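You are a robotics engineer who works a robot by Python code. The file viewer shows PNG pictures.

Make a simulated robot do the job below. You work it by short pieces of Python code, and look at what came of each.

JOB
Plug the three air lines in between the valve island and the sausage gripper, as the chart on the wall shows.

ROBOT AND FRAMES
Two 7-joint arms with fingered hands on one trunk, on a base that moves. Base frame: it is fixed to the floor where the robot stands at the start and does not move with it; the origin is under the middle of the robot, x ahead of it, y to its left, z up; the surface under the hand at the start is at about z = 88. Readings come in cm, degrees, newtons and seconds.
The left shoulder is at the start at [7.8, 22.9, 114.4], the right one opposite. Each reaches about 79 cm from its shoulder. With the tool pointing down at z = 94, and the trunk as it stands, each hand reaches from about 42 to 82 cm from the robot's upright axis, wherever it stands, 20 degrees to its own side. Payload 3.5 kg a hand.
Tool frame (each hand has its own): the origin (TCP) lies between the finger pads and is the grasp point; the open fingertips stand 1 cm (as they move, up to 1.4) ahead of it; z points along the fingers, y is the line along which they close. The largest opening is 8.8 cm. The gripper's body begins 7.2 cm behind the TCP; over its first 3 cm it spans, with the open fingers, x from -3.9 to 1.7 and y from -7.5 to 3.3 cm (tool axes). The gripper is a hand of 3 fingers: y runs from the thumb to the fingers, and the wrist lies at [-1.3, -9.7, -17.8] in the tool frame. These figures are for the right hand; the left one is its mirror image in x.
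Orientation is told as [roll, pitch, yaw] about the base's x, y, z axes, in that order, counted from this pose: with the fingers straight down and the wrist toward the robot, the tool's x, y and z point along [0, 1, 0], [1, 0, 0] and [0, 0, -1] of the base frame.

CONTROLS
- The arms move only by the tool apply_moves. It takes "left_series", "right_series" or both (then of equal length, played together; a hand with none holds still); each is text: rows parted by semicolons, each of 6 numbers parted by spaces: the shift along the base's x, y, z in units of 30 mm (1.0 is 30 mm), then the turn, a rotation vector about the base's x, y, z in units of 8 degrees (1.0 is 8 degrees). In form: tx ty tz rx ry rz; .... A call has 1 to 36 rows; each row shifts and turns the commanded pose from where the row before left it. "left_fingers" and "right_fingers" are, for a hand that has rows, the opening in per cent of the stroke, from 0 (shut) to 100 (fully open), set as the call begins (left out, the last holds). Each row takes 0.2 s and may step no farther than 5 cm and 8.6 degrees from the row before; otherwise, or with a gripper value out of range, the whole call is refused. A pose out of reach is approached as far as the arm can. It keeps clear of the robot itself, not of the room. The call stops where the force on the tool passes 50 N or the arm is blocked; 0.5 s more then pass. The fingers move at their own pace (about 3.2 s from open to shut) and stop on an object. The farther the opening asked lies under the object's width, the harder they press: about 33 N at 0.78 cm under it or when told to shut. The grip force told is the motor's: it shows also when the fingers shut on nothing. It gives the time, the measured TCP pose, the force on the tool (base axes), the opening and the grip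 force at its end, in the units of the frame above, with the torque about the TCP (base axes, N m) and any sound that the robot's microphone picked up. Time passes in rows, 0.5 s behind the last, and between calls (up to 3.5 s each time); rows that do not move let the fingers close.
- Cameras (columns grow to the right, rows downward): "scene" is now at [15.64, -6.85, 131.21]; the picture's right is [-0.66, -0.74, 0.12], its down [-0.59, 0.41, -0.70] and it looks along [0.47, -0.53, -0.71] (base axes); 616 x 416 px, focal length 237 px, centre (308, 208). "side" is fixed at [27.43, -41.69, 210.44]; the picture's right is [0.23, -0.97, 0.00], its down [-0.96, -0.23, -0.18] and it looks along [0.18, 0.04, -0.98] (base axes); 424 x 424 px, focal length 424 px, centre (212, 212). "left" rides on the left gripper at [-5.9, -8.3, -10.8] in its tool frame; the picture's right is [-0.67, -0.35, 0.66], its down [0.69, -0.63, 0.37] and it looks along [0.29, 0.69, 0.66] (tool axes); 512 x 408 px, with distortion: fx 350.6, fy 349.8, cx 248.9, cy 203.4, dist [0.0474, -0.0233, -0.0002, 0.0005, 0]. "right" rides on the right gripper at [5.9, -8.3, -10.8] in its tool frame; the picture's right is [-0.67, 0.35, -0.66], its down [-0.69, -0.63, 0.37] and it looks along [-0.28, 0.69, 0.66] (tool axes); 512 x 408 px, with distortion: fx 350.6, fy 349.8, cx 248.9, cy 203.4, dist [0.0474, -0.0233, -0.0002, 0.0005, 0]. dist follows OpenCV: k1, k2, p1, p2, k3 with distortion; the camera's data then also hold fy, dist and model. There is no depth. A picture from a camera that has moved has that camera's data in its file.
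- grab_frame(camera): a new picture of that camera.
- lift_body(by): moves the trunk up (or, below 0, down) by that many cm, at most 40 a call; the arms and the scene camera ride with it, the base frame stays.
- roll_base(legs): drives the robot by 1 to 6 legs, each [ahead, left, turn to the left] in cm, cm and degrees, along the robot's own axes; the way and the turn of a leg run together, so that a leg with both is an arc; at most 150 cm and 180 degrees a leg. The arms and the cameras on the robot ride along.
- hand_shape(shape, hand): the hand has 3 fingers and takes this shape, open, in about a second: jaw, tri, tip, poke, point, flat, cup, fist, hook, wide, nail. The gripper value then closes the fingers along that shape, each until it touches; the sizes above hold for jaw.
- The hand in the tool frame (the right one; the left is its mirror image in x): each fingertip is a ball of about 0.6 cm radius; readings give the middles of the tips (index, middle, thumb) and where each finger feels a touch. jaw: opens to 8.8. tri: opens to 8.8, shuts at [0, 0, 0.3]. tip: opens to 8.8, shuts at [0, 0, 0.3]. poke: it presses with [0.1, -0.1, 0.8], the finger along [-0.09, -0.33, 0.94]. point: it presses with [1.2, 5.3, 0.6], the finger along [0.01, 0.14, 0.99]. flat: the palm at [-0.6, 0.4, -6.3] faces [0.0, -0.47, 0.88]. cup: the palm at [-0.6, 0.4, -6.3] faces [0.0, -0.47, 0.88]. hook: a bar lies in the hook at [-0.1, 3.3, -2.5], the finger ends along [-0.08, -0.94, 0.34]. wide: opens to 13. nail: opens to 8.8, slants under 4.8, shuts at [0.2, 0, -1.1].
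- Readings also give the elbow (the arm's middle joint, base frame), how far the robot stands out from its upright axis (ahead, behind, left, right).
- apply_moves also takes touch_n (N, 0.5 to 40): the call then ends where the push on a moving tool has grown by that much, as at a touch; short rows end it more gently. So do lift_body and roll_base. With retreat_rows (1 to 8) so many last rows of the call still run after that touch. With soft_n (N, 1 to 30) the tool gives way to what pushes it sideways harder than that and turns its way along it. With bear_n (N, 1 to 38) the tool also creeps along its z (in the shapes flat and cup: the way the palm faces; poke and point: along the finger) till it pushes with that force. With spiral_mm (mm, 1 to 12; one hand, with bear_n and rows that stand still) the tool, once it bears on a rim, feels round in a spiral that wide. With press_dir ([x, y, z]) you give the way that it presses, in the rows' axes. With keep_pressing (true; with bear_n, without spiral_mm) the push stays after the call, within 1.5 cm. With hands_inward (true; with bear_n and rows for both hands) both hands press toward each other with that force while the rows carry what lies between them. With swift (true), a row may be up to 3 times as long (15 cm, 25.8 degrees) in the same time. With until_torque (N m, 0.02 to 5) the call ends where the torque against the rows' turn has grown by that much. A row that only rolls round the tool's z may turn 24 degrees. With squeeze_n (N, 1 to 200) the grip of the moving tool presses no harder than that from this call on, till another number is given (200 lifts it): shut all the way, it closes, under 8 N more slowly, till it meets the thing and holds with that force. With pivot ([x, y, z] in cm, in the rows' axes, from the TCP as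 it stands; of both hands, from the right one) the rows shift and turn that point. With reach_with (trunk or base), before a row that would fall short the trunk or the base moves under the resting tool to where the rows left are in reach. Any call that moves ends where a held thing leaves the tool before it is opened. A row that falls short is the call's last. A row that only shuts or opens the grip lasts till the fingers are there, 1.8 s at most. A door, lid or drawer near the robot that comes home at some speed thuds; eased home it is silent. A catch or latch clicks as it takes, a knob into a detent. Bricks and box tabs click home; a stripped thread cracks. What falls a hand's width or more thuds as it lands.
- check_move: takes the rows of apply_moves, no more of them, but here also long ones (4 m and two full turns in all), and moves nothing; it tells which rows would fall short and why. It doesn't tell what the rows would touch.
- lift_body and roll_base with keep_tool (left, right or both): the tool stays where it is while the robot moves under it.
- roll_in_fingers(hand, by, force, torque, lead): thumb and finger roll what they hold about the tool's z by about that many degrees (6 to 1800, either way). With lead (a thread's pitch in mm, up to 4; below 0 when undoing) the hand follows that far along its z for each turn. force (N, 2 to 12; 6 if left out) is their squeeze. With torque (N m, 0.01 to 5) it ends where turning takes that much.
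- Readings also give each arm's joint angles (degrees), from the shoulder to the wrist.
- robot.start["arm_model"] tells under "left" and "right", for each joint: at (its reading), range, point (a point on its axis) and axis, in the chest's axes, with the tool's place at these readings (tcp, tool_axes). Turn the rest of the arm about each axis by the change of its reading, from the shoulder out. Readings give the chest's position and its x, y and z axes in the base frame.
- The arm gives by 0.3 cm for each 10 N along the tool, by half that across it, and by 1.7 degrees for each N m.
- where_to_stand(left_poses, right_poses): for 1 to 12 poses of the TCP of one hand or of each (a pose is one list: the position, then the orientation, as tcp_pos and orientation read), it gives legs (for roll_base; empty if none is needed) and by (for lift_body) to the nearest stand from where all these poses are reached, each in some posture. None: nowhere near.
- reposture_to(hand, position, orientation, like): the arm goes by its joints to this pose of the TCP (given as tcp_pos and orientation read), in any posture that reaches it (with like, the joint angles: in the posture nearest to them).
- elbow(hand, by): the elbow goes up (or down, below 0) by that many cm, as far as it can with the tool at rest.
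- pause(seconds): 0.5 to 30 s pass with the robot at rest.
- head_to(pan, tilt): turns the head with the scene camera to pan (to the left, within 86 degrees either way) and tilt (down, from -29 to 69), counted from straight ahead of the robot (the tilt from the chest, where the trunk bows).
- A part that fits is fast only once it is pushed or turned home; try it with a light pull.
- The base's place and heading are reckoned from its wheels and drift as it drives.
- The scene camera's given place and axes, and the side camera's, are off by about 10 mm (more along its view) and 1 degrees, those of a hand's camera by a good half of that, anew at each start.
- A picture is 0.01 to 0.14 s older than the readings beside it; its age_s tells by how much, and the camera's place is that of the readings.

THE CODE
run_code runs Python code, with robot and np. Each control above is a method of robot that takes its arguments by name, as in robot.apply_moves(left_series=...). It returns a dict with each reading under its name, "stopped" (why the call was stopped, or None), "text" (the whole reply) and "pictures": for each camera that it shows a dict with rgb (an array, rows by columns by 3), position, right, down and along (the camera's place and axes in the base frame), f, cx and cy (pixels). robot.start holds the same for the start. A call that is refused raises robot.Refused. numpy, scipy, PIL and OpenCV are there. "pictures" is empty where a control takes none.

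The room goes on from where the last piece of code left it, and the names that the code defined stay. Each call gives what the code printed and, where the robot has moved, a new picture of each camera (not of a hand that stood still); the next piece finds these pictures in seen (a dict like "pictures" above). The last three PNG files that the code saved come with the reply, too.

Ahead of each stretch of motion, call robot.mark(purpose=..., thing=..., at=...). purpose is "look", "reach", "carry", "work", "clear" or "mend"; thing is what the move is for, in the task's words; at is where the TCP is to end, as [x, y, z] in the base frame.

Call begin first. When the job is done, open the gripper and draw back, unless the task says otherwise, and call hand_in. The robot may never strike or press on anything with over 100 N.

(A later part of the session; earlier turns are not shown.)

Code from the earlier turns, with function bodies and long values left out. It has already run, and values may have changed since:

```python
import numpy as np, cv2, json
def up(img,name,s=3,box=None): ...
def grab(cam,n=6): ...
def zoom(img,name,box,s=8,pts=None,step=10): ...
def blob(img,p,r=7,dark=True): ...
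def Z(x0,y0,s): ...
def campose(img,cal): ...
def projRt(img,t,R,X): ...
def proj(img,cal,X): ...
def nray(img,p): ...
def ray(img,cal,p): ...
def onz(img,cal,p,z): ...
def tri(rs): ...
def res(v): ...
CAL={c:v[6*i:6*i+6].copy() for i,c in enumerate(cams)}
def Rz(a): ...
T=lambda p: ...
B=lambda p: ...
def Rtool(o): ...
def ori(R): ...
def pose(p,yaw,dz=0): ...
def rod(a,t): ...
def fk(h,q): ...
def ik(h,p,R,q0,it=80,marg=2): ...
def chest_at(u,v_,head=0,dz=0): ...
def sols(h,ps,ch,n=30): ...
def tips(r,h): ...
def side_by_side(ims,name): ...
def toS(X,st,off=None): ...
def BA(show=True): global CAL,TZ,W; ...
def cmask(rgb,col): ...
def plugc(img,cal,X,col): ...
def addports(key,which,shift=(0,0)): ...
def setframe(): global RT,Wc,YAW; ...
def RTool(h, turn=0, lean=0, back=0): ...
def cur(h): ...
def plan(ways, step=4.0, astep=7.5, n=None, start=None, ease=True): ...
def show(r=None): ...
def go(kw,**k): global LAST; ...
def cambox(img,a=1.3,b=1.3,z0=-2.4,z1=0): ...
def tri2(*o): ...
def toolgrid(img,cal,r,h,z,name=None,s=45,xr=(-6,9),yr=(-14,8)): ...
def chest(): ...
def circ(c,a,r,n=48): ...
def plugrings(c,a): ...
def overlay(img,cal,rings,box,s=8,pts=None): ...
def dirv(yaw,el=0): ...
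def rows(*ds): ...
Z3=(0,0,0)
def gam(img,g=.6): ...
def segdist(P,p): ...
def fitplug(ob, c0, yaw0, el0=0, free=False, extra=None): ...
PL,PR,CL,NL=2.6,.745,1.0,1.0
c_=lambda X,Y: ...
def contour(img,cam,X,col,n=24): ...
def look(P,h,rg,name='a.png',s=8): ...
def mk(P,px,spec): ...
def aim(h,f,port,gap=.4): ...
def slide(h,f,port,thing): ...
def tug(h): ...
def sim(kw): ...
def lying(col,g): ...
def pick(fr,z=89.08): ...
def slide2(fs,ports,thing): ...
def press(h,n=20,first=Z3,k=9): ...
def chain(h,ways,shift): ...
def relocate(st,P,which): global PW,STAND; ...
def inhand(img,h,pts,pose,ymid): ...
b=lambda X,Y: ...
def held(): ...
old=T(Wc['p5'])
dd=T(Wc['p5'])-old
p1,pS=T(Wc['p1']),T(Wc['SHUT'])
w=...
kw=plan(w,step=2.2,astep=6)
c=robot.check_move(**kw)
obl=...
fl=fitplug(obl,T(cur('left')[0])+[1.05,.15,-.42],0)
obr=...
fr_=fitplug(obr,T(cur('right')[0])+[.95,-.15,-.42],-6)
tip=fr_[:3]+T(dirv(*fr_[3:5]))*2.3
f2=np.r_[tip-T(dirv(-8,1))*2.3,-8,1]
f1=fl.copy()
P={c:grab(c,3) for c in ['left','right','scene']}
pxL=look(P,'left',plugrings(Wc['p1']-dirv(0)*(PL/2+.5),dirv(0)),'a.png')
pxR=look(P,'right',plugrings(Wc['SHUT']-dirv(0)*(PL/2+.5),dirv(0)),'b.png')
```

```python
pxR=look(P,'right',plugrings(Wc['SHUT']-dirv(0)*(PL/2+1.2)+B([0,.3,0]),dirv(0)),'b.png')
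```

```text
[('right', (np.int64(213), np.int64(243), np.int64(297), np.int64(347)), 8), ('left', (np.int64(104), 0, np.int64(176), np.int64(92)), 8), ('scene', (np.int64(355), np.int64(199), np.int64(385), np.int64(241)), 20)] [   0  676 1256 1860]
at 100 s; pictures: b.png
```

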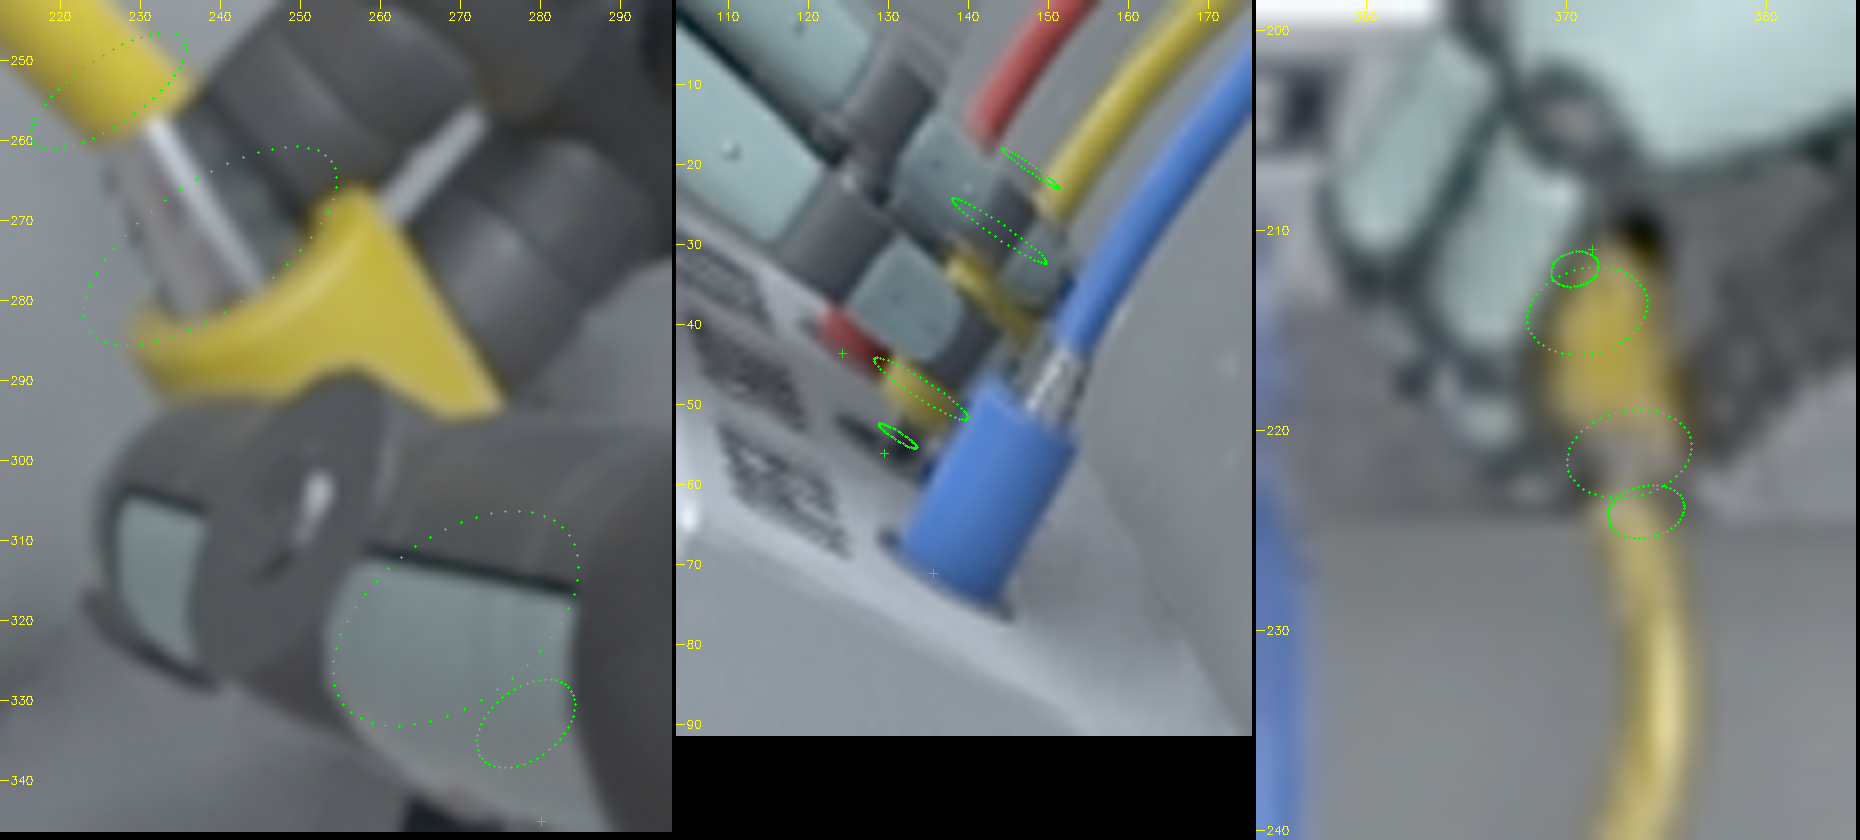

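```python
obr=mk(P,pxR,[('right','hull',[(502,402),(440,295),(380,198),(350,183),(126,340),(140,375),(165,405)],.7),('right','rear',[(345,250),(285,320),(195,355)],1.5),('right','collar',[(147,112)],1.2),
('left','collar',[(1052-13,212-2)],1.5),('left','hull',[(882-13,395-2),(930-13,430-2)],1.),('scene','hull',[(1667,330)],.5),('scene','collar',[(1622,505)],.7)])
f3=fitplug(obr,pS-[1.9,0,0],-6);a=T(dirv(*f3[3:5]));print('front',f3[:3]+a*1.3,'tip',f3[:3]+a*2.3,pS)
look(P,'right',plugrings(B(f3[:3]),dirv(*f3[3:5])),'b.png');
```

```text
fit [ 63.72 -36.07  92.85  -5.88   5.41] sd [0.04 0.06 0.07 1.77 1.9 ] res [ 0.3 -0.5 -0.7 -0.1 -0.5 -0.6  0.2  0.2 -1.  -0.   0.2  0.1 -0.7 -0.9 -0.4 -0.2 -0.6 -0.4 -0.4]
front [ 65.   -36.2   92.97] tip [ 65.99 -36.3   93.06] [ 65.9  -36.4   92.75]
[('right', (np.int64(218), np.int64(248), np.int64(302), np.int64(352)), 8), ('left', (np.int64(99), 0, np.int64(171), np.int64(92)), 8), ('scene', (np.int64(355), np.int64(194), np.int64(385), np.int64(236)), 20)] [   0  676 1256 1860]
at 100 s; pictures: b.png
```

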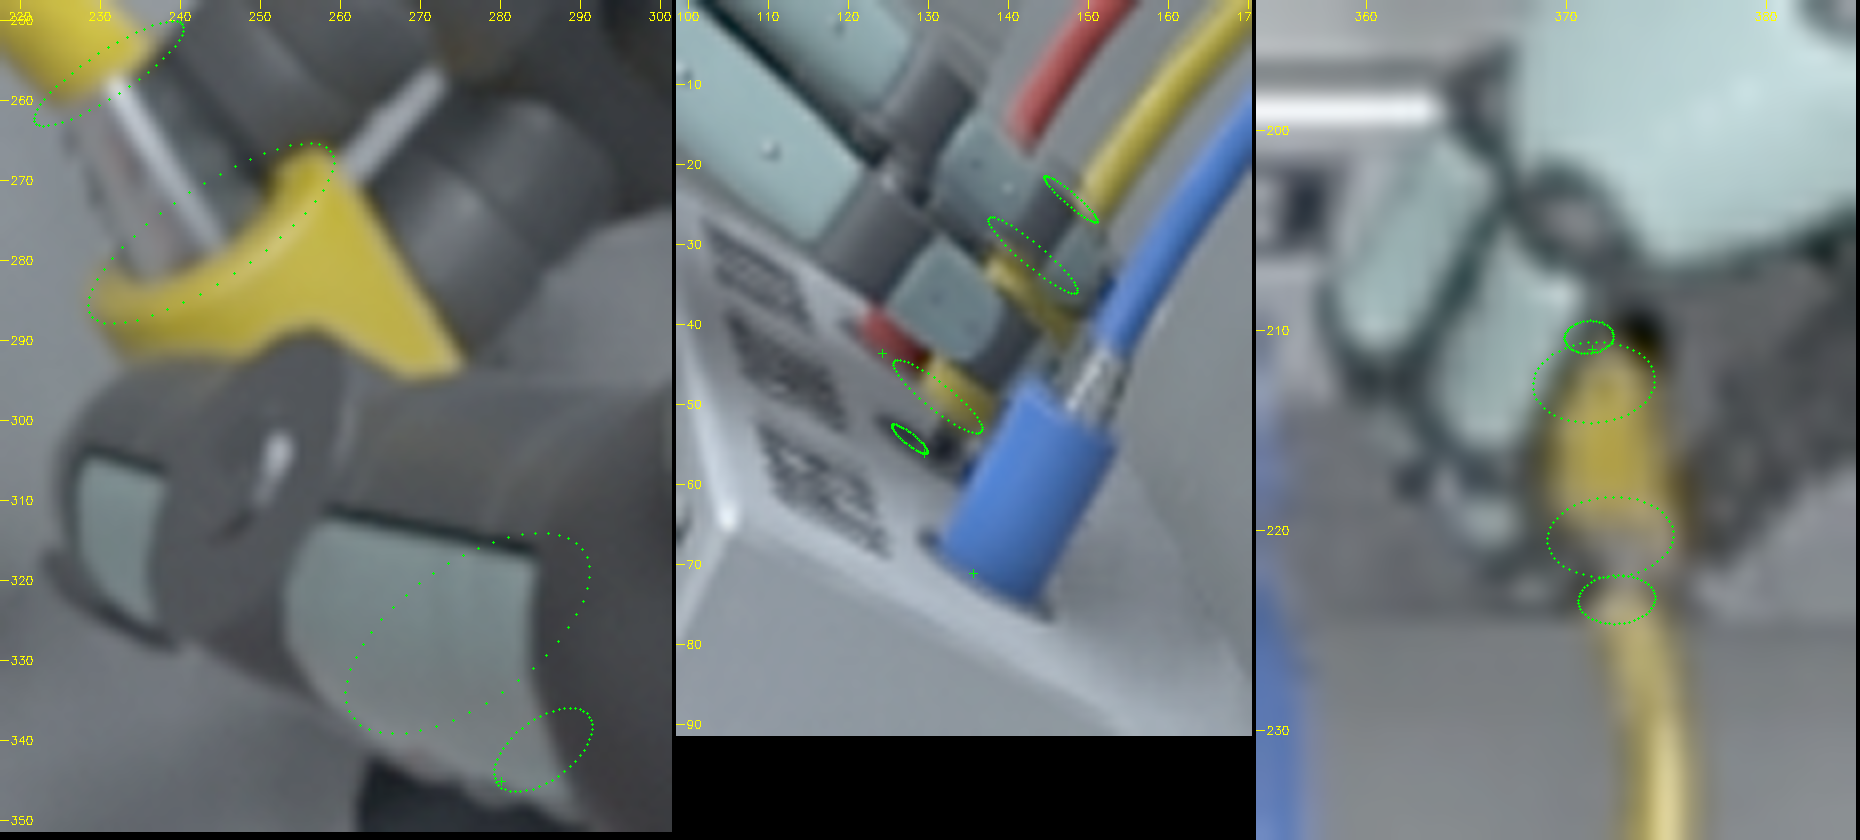

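```python
go(dict(right_series=rows((.08,-.15,0),(.1,-.13,0),(.15,0,0),(.15,0,0),(.15,0,0),(.15,0,0))),touch_n=5)
okL=press('left',first=(0,0,-.05));print(okL)
P={c:grab(c,3) for c in ['left','right','scene']}
pxL=look(P,'left',plugrings(Wc['p1']-dirv(0)*(PL/2),dirv(0))+plugrings(Wc['p3']-dirv(0)*(PL/2),dirv(0)),'a.png');pxR=look(P,'right',plugrings(Wc['SHUT']-dirv(0)*(PL/2+.5),dirv(0)),'b.png');
```

```text
t 101.0 stopped: stopped in row 5 (right hand): the force on the tool changed by as much as was asked; the commanded pose now lies on the row's line, as far along as the tool got {'left_touch': [[-0.03, 0.67, 0.43], [1.01, 0.64, 0.5], [0.51, -0.69, 0.38]], 'right_touch': [[0.0, 0.93, 0.34], [-1.04, 0.75, 0.37], [-0.41, -0.65, 0.34]], "right joints allow a turn about the tool's z of": [150.0, -60.0], 'stopped in row 5 (right hand)': "the force on the tool changed by as much as was asked; the commanded pose now lies on the row's line, as far along as the tool got"}
left [62.67  1.89 93.42] [  7.3   -0.2  -91.36] F [-4.96 -2.75 -1.3 ] M [ 0.02  0.02 -0.09] w 0.22 g 16.4 q [ 87.  59. -73.  67. 149. -79. -54.] tips [[-0.17, 0.76, 0.32], [1.03, 1.03, 0.44], [0.48, -1.11, 0.32]]
right [ 62.84 -36.15  93.18] [-9.7   0.   98.34] F [-6.78  4.36 -0.6 ] M [0.01 0.01 0.14] w 0.61 g 21.4 q [  70.   41.  -30.   66.  125. -105.  -38.] tips [[0.08, 1.13, 0.29], [-1.16, 1.1, 0.38], [-0.29, -0.84, 0.18]]
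t 103.1 stopped: None {'left_mean force': [-14.89, 2.96, 0.22], 'left_touch': [[-0.33, 0.65, 0.46], [1.0, 0.56, 0.55], [0.28, -0.78, 0.43]], 'right_mean force': [0.0, 2.05, -0.61], 'right_touch': [[0.44, 0.75, 0.26], [-0.95, 0.76, 0.53], [-0.27, -0.69, 0.3]], "left joints allow a turn about the tool's z of": [40.0, -50.0]}
left [63.04  1.98 93.32] [  7.1    0.   -91.46] F [-17.74  -1.51   0.2 ] M [-0.02  0.08 -0.08] w 0.17 g 20.4 q [ 87.  58. -73.  64. 150. -81. -54.] tips [[-0.4, 0.92, 0.37], [1.03, 1.03, 0.44], [0.28, -1.17, 0.28]]
right [ 62.97 -36.51  93.19] [-10.     0.1   98.04] F [0.79 1.35 0.2 ] M [ 0.04 -0.03  0.01] w 0.4 g 14.9 q [  70.   41.  -30.   66.  124. -105.  -38.] tips [[0.49, 0.97, 0.33], [-0.95, 1.11, 0.49], [-0.34, -0.99, 0.44]]
False
[('left', (np.int64(213), np.int64(243), np.int64(297), np.int64(347)), 8), ('right', (np.int64(354), np.int64(28), np.int64(426), np.int64(132)), 8), ('scene', (np.int64(205), np.int64(194), np.int64(235), np.int64(236)), 20)] [   0  676 1256 1860]
[('right', (np.int64(218), np.int64(248), np.int64(302), np.int64(352)), 8), ('left', (np.int64(99), 0, np.int64(171), np.int64(97)), 8), ('scene', (np.int64(355), np.int64(194), np.int64(385), np.int64(236)), 20)] [   0  676 1256 1860]
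at 103 s; pictures: scene, right, side, a.png, b.png
```

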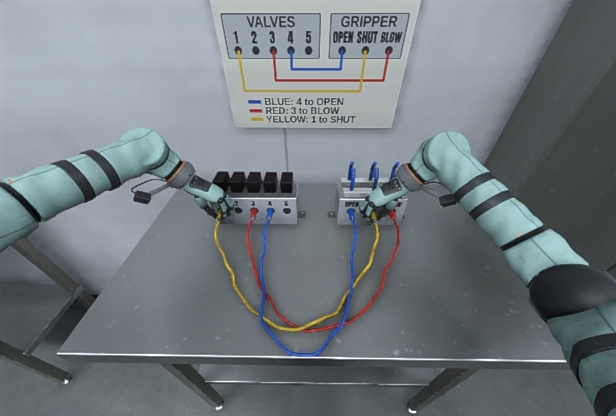

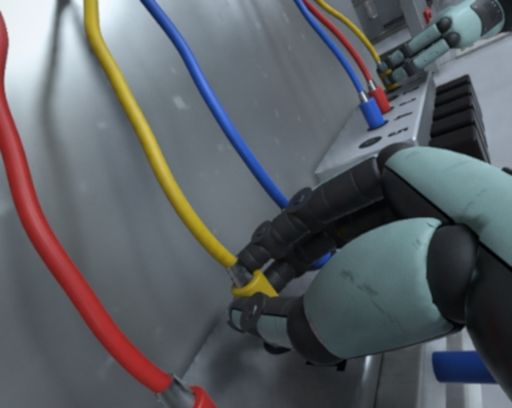

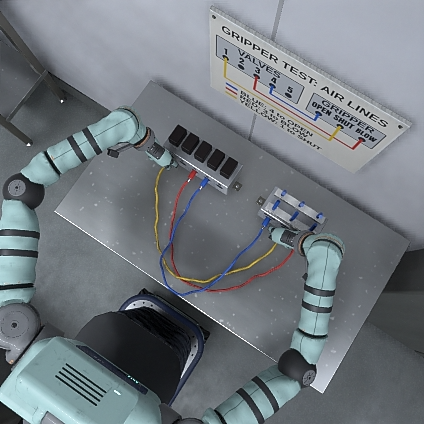

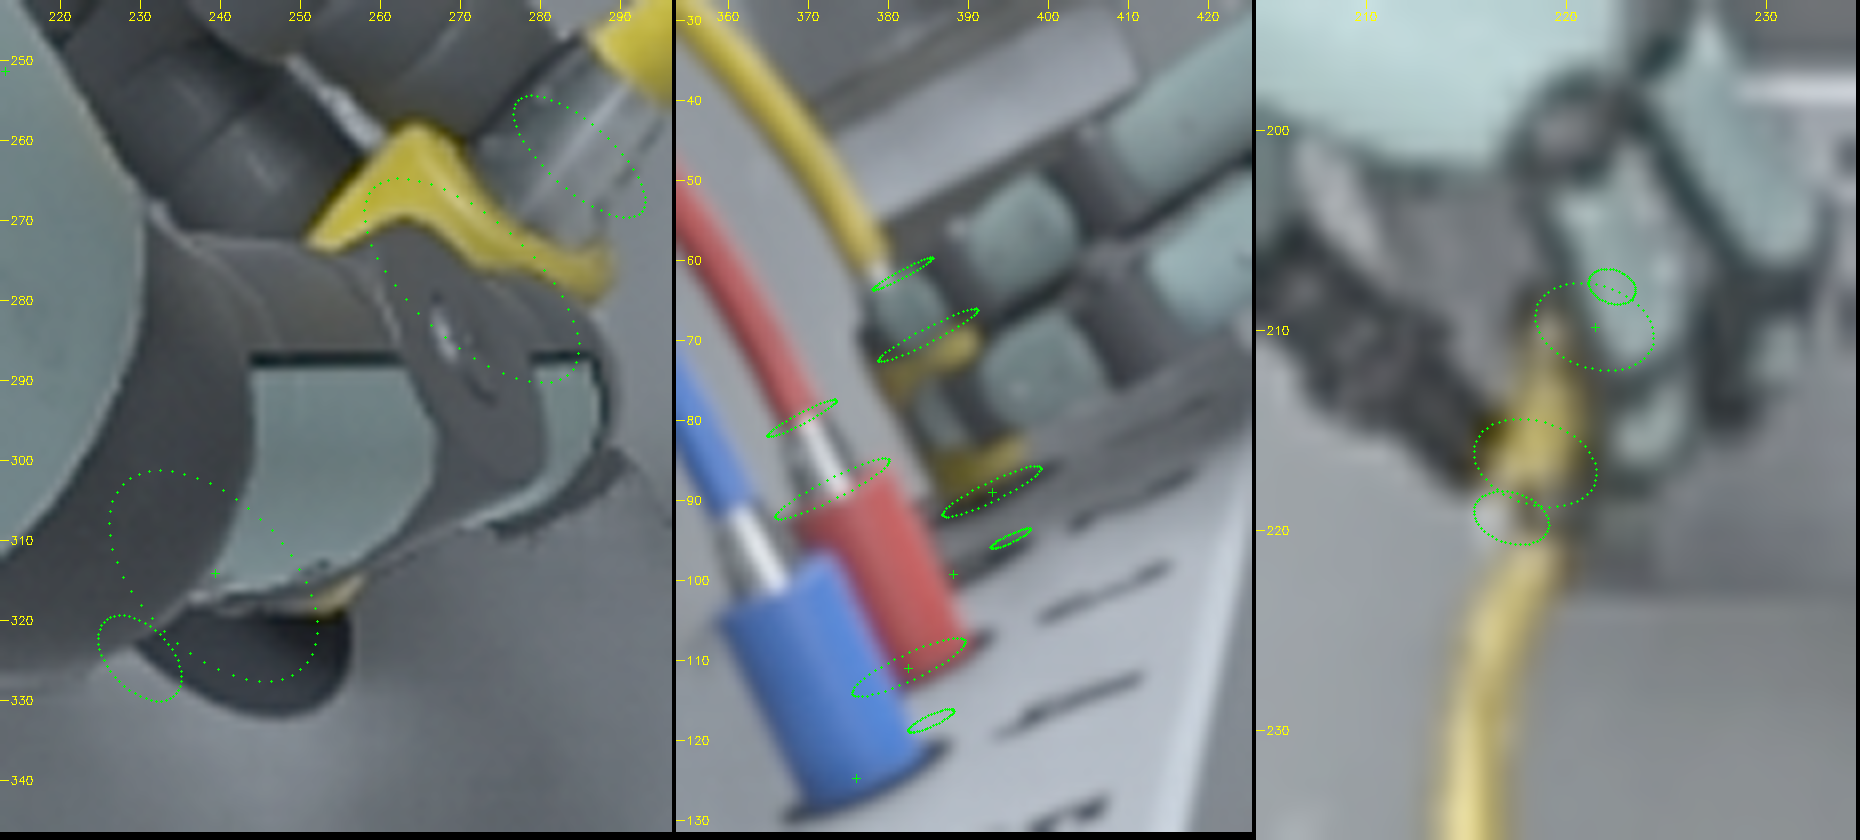

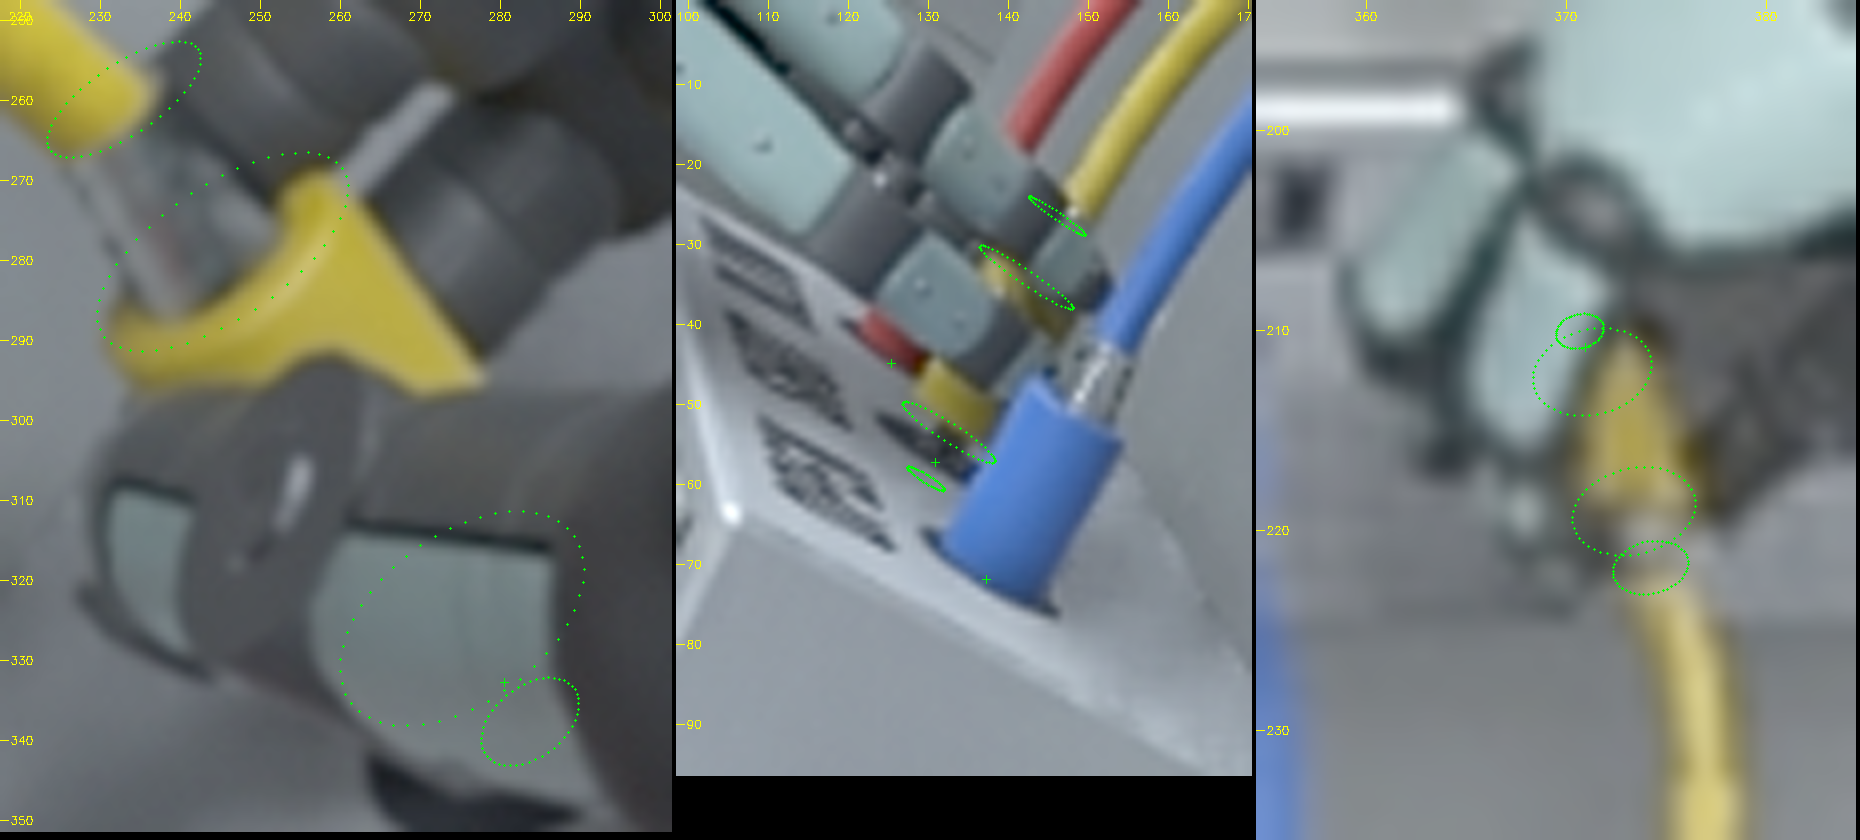

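```python
robot.mark(purpose='mend',thing='yellow plug not yet home in port 1',at=[float(x) for x in B(p1+[-2.0,-.12,.2])])
go(dict(left_series=rows((-.25,.05,0),(-.15,0,0),Z3,Z3),right_series=rows((.15,.03,0),(.2,0,0),(.2,0,0),(.15,0,0))),left_fingers=22)
P={c:grab(c,3) for c in ['left','right','scene']}
pxL=look(P,'left',plugrings(Wc['p1']-dirv(0)*(PL/2),dirv(0))+plugrings(Wc['p3']-dirv(0)*(PL/2),dirv(0)),'a.png');pxR=look(P,'right',plugrings(Wc['SHUT']-dirv(0)*(PL/2),dirv(0))+plugrings(Wc['OPEN']-dirv(0)*(PL/2),dirv(0)),'b.png');
```

```text
t 105.1 stopped: None {'right_touch': [[0.17, 1.0, 0.38], [-1.01, 0.67, 0.48], [0.15, -0.45, 0.35]], "left joints allow a turn about the tool's z of": [40.0, -50.0], "right joints allow a turn about the tool's z of": [160.0, -50.0]}
left [63.29  2.23 93.32] [  7.3    0.   -91.26] F [0.6  0.11 0.5 ] M [-0.    0.01 -0.03] w 1.89 g 0.1 q [ 85.  58. -69.  64. 147. -82. -52.] tips [[-0.48, 1.66, 0.37], [0.93, 1.66, 0.25], [0.08, -1.59, 0.29]]
right [ 63.52 -36.26  93.19] [-9.5   0.   98.44] F [-12.23   3.24  -0.2 ] M [0.01 0.05 0.15] w 0.35 g 20.8 q [  72.   40.  -30.   64.  125. -106.  -39.] tips [[-0.02, 1.25, 0.43], [-1.11, 0.98, 0.48], [0.21, -0.87, 0.28]]
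[('left', (np.int64(208), np.int64(233), np.int64(292), np.int64(337)), 8), ('right', (np.int64(354), np.int64(23), np.int64(426), np.int64(127)), 8), ('scene', (np.int64(205), np.int64(194), np.int64(235), np.int64(236)), 20)] [   0  676 1256 1860]
[('right', (np.int64(218), np.int64(253), np.int64(302), np.int64(357)), 8), ('left', (np.int64(99), 0, np.int64(171), np.int64(92)), 8), ('scene', (np.int64(360), np.int64(194), np.int64(390), np.int64(236)), 20)] [   0  676 1256 1860]
at 105 s; pictures: scene, right, left, side, a.png, b.png
```

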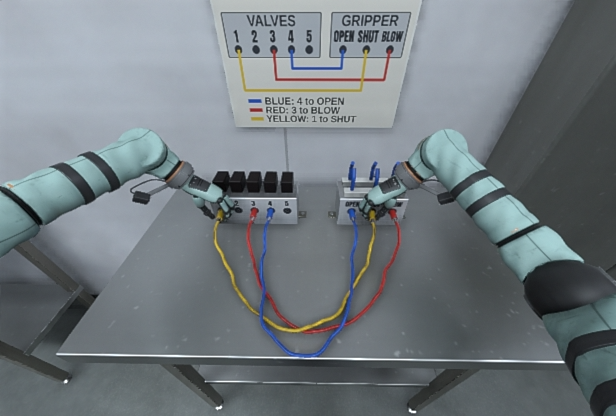

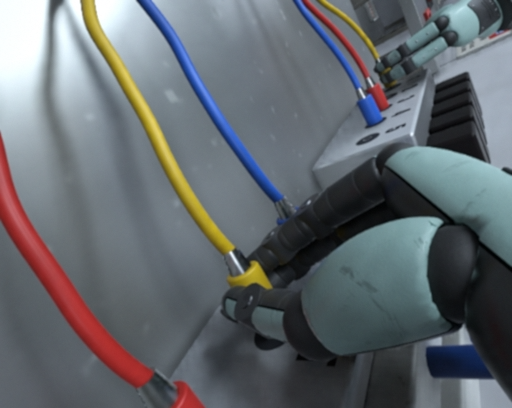

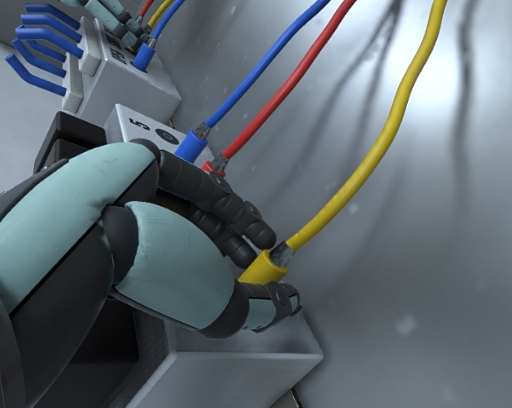

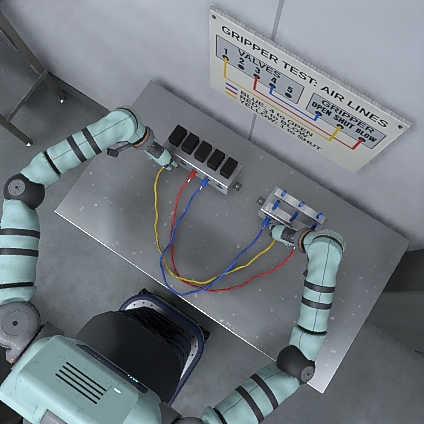

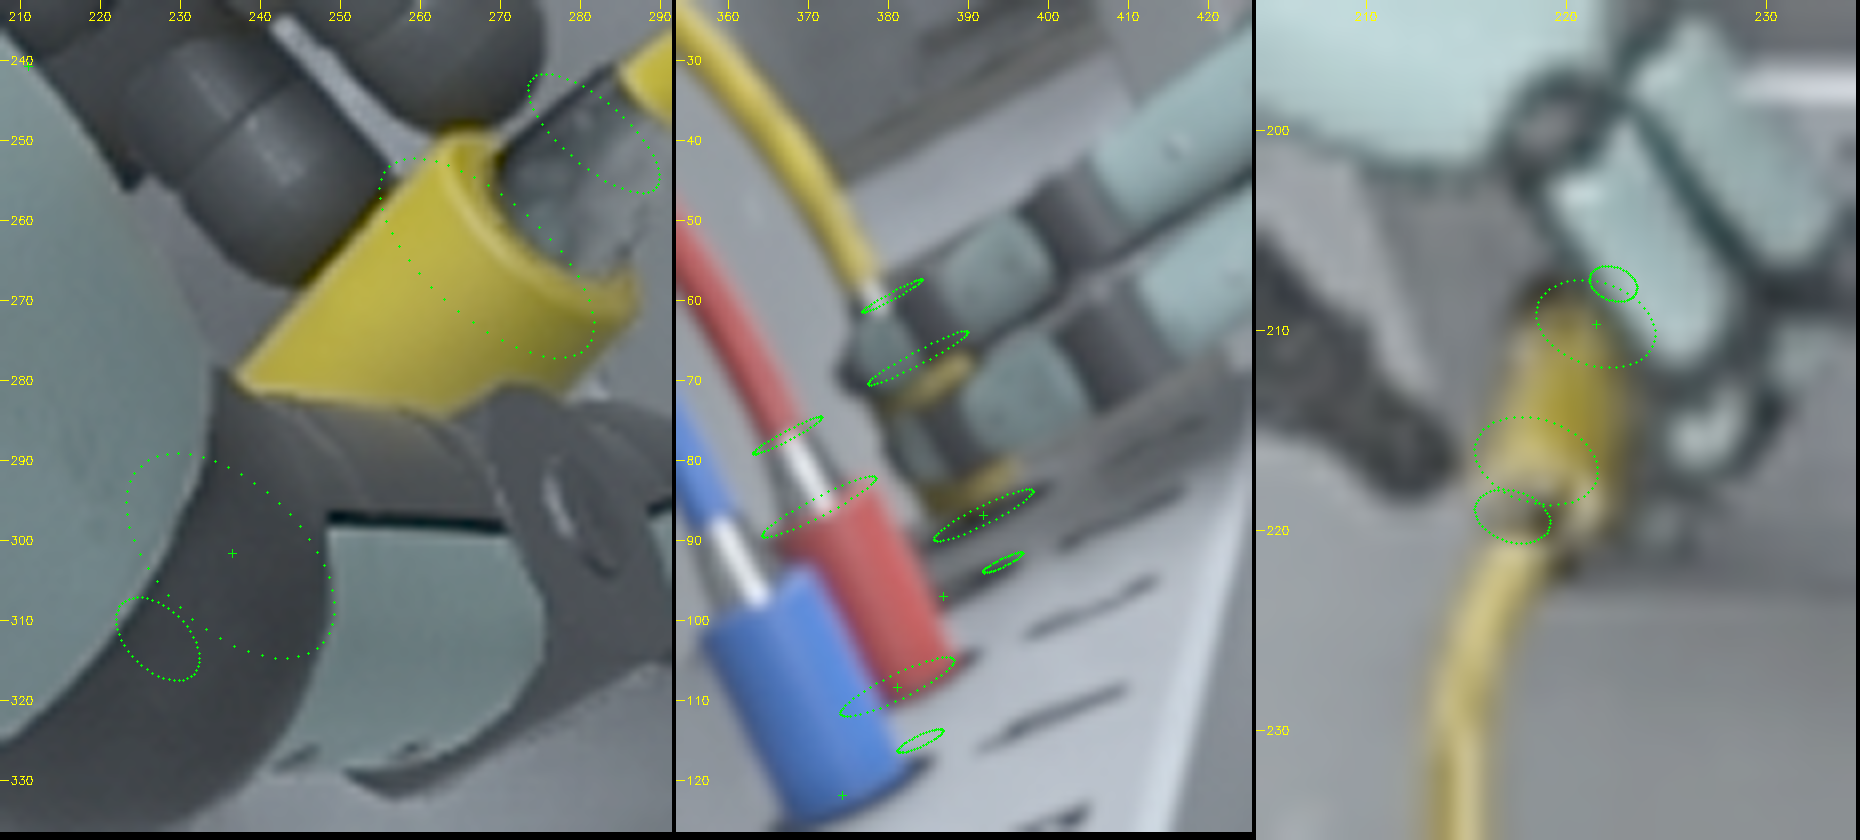

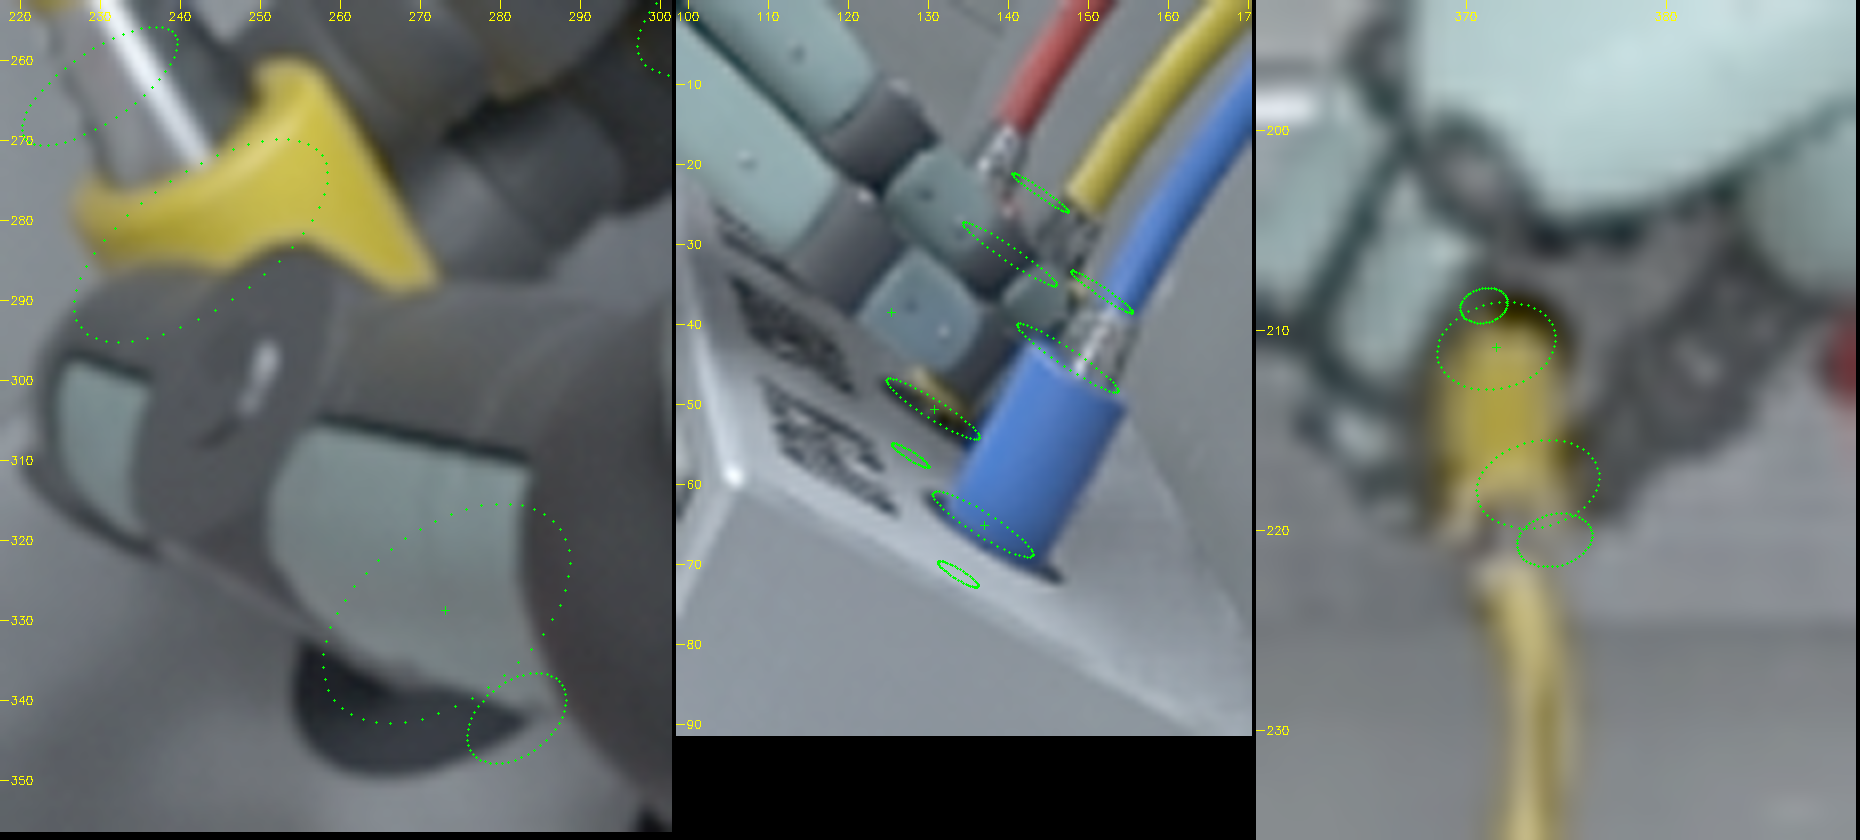

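```python
go(dict(left_series=rows(Z3,(.1,-.03,-.05),(.15,-.07,-.1),(.12,-.07,-.1),(.05,-.03,-.05)),right_series=rows((-.1,0,0),Z3,(0,.03,-.08,0,0,-2.5),(.03,.04,-.1,0,0,-3.5),(.02,.02,-.06,0,0,-2))),right_fingers=22)
P={c:grab(c,3) for c in ['left','right','scene']}
pxL=look(P,'left',plugrings(Wc['p1']-dirv(0)*(PL/2+.22),dirv(0))+plugrings(Wc['p3']-dirv(0)*(PL/2),dirv(0)),'a.png');pxR=look(P,'right',plugrings(Wc['SHUT']-dirv(0)*(PL/2+.22),dirv(0))+plugrings(Wc['OPEN']-dirv(0)*(PL/2),dirv(0)),'b.png');print(p1,pS)
```

```text
t 109.1 stopped: None {"left joints allow a turn about the tool's z of": [40.0, -50.0], "right joints allow a turn about the tool's z of": [150.0, -50.0]}
left [63.48  1.87 92.94] [  7.3    0.   -91.26] F [-0.85 -0.31  0.  ] M [0.   0.02 0.01] w 1.89 g 0.1 q [ 85.  57. -69.  64. 147. -82. -53.] tips [[-0.48, 1.66, 0.37], [0.93, 1.66, 0.25], [0.08, -1.59, 0.29]]
right [ 63.84 -36.33  93.02] [-9.8  -0.3  90.14] F [ 0.05 -0.73  1.1 ] M [ 0.01 -0.01  0.02] w 2.0 g 0.0 q [ 69.  42. -30.  69. 119. -99. -33.] tips [[0.55, 1.59, 0.39], [-0.87, 1.62, 0.41], [0.07, -1.72, 0.17]]
[('left', (np.int64(213), np.int64(233), np.int64(297), np.int64(337)), 8), ('right', (np.int64(334), 0, np.int64(406), np.int64(82)), 8), ('scene', (np.int64(205), np.int64(194), np.int64(235), np.int64(236)), 20)] [   0  676 1256 1860]
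[('right', (np.int64(218), np.int64(243), np.int64(302), np.int64(347)), 8), ('left', (np.int64(99), 0, np.int64(171), np.int64(92)), 8), ('scene', (np.int64(360), np.int64(194), np.int64(390), np.int64(236)), 20)] [   0  676 1256 1860]
[65.93  2.13 92.76] [ 65.9  -36.4   92.75]
at 109 s; pictures: scene, right, left, side, a.png, b.png
```

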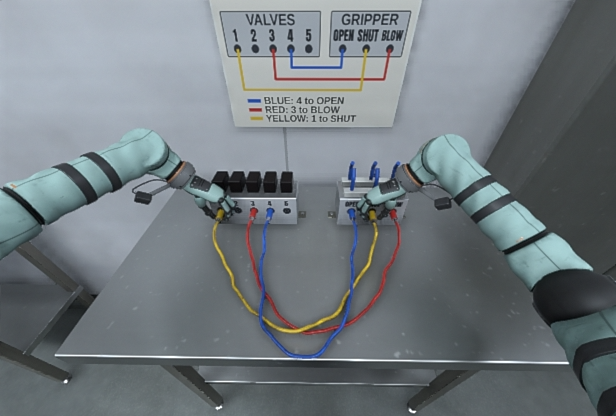

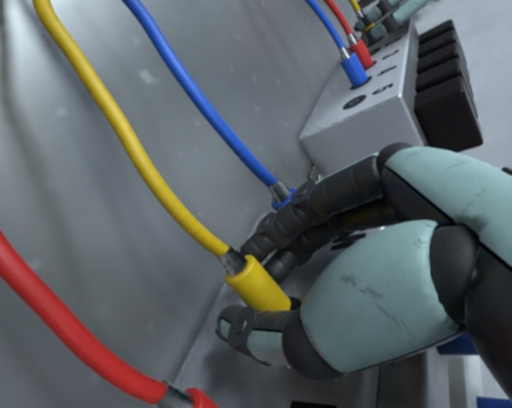

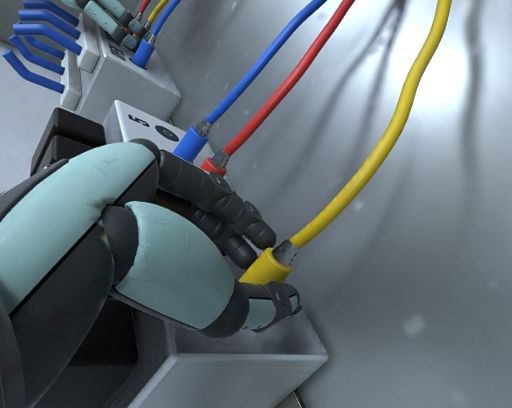

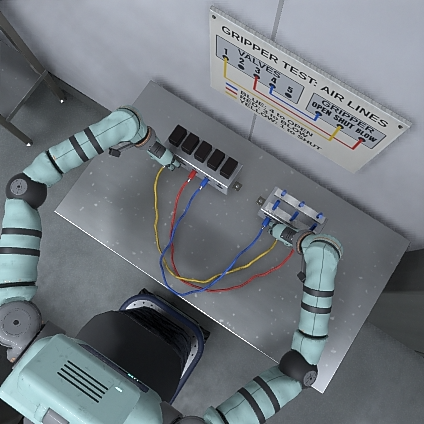

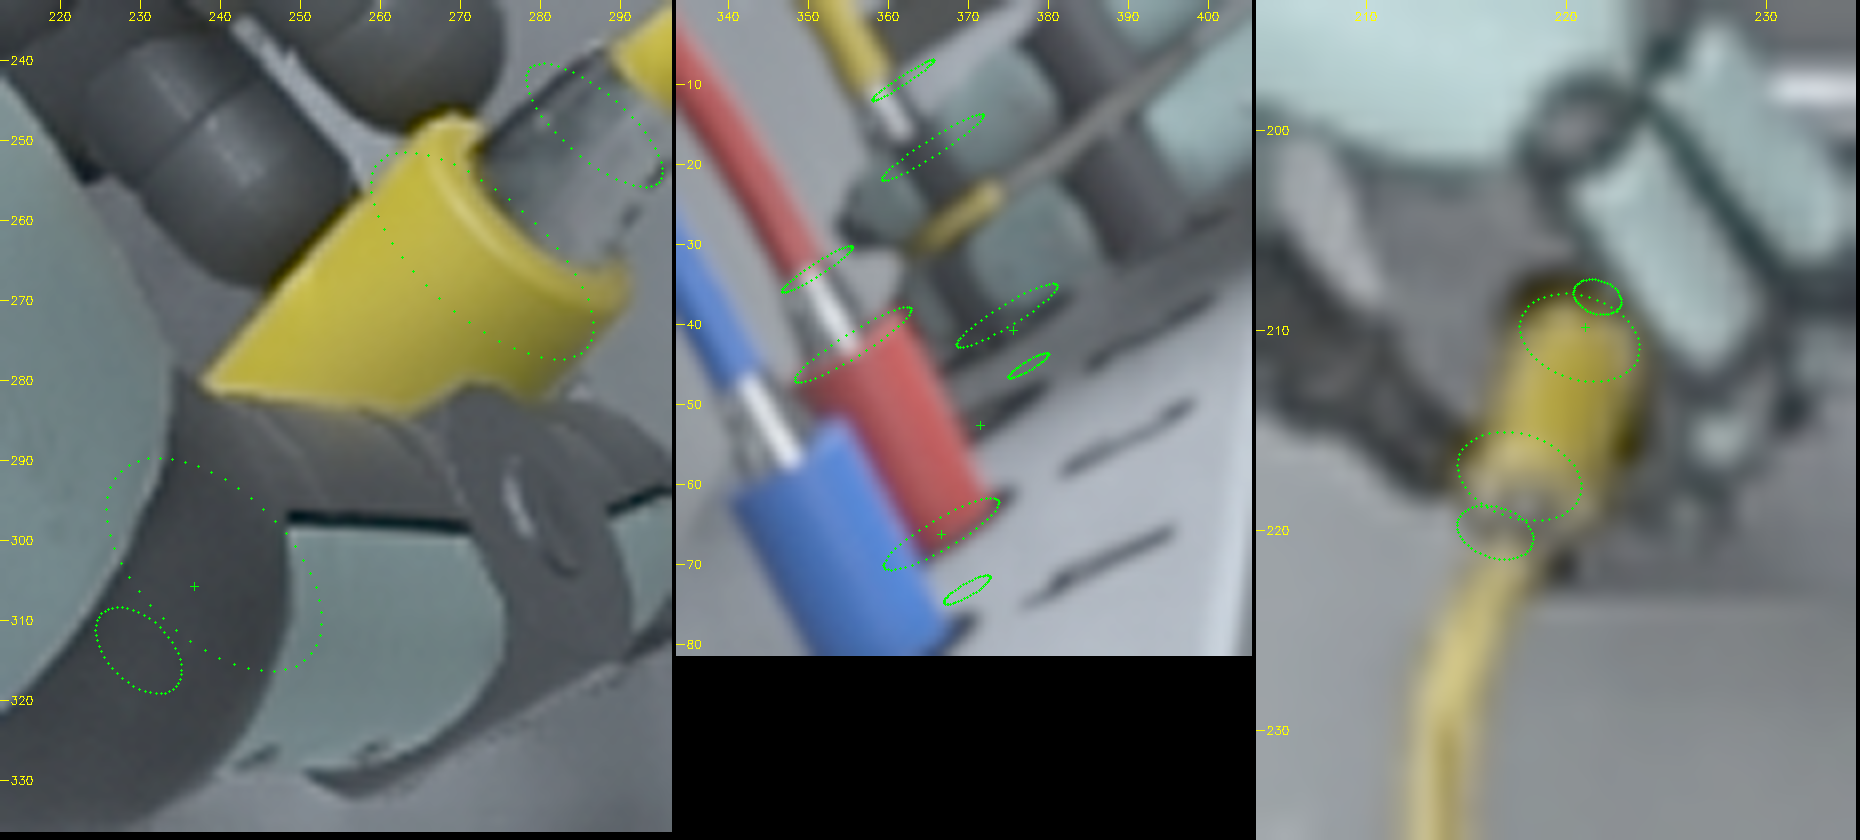

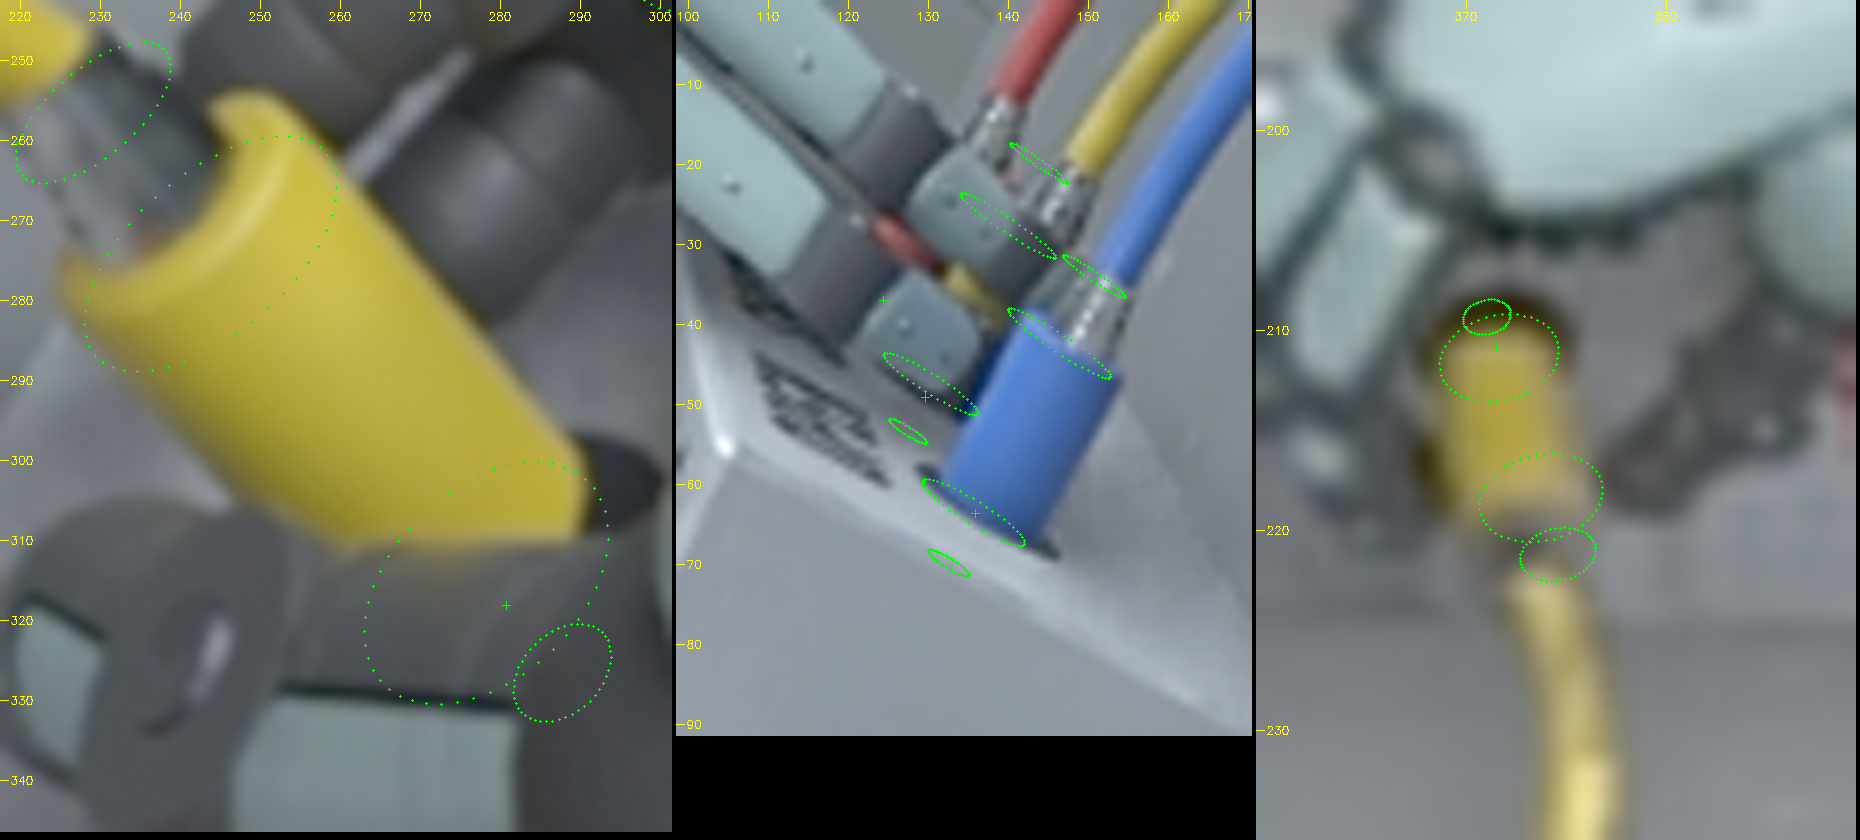

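```python
obl=mk(P,pxL,[('left','hull',[(202,378),(285,280),(405,140),(450,112),(632,280),(615,325),(545,400)],.7),('left','rear',[(440,190),(490,255),(560,297)],1.5),('left','collar',[(640,82)],1.2),
('right','collar',[(875-9,90-4)],1.),('scene','collar',[(1510,548)],.7),('scene','hull',[(1497,390),(1575,298)],.6)])
fl=fitplug(obl,p1-[1.5,0,0],0)
obr=mk(P,pxR,[('right','hull',[(565,430),(450,300),(300,118),(255,90),(55,290),(75,335),(220,500),(590,500)],.7),('right','rear',[(278,170),(225,250),(130,305)],1.5),('right','collar',[(45,62)],1.2),
('left','collar',[(1076-14,166+1)],1.),('scene','hull',[(1495,318),(1442,400),(1570,400)],.5),('scene','collar',[(1543,570)],.7)])
fr_=fitplug(obr,pS-[1.5,0,0],0)
for h,f,pt in(('left',fl,p1),('right',fr_,pS)):
    p,R=cur(h);print('tool',R.T@(B(f[:3])-p),'front',f[:3]+T(dirv(*f[3:5]))*1.3,pt)
```

```text
fit [64.18  2.02 92.61  2.19  4.03] sd [0.04 0.06 0.07 1.62 1.76] res [ 0.1 -0.2 -0.4 -0.7 -0.3 -0.5 -0.3 -0.2 -0.6  0.   0.3  0.   0.9 -0.5  0.1  1.1 -0.4 -1.2]
fit [ 64.15 -36.32  92.7   -2.38   4.76] sd [0.04 0.04 0.04 1.13 1.08] res [-0.6 -0.  -0.7 -0.8  0.5 -0.9 -1.6  0.1  0.1 -0.4  0.4  0.1  0.1  0.2 -0.6 -1.  -0.4  0.1  0.1  0.8]
tool [ 0.65 -0.16  0.42] front [65.47  2.07 92.7 ] [65.93  2.13 92.76]
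tool [-0.26  0.01  0.36] front [ 65.45 -36.37  92.81] [ 65.9  -36.4   92.75]
at 109 s; pictures: none, as the robot has not moved
```

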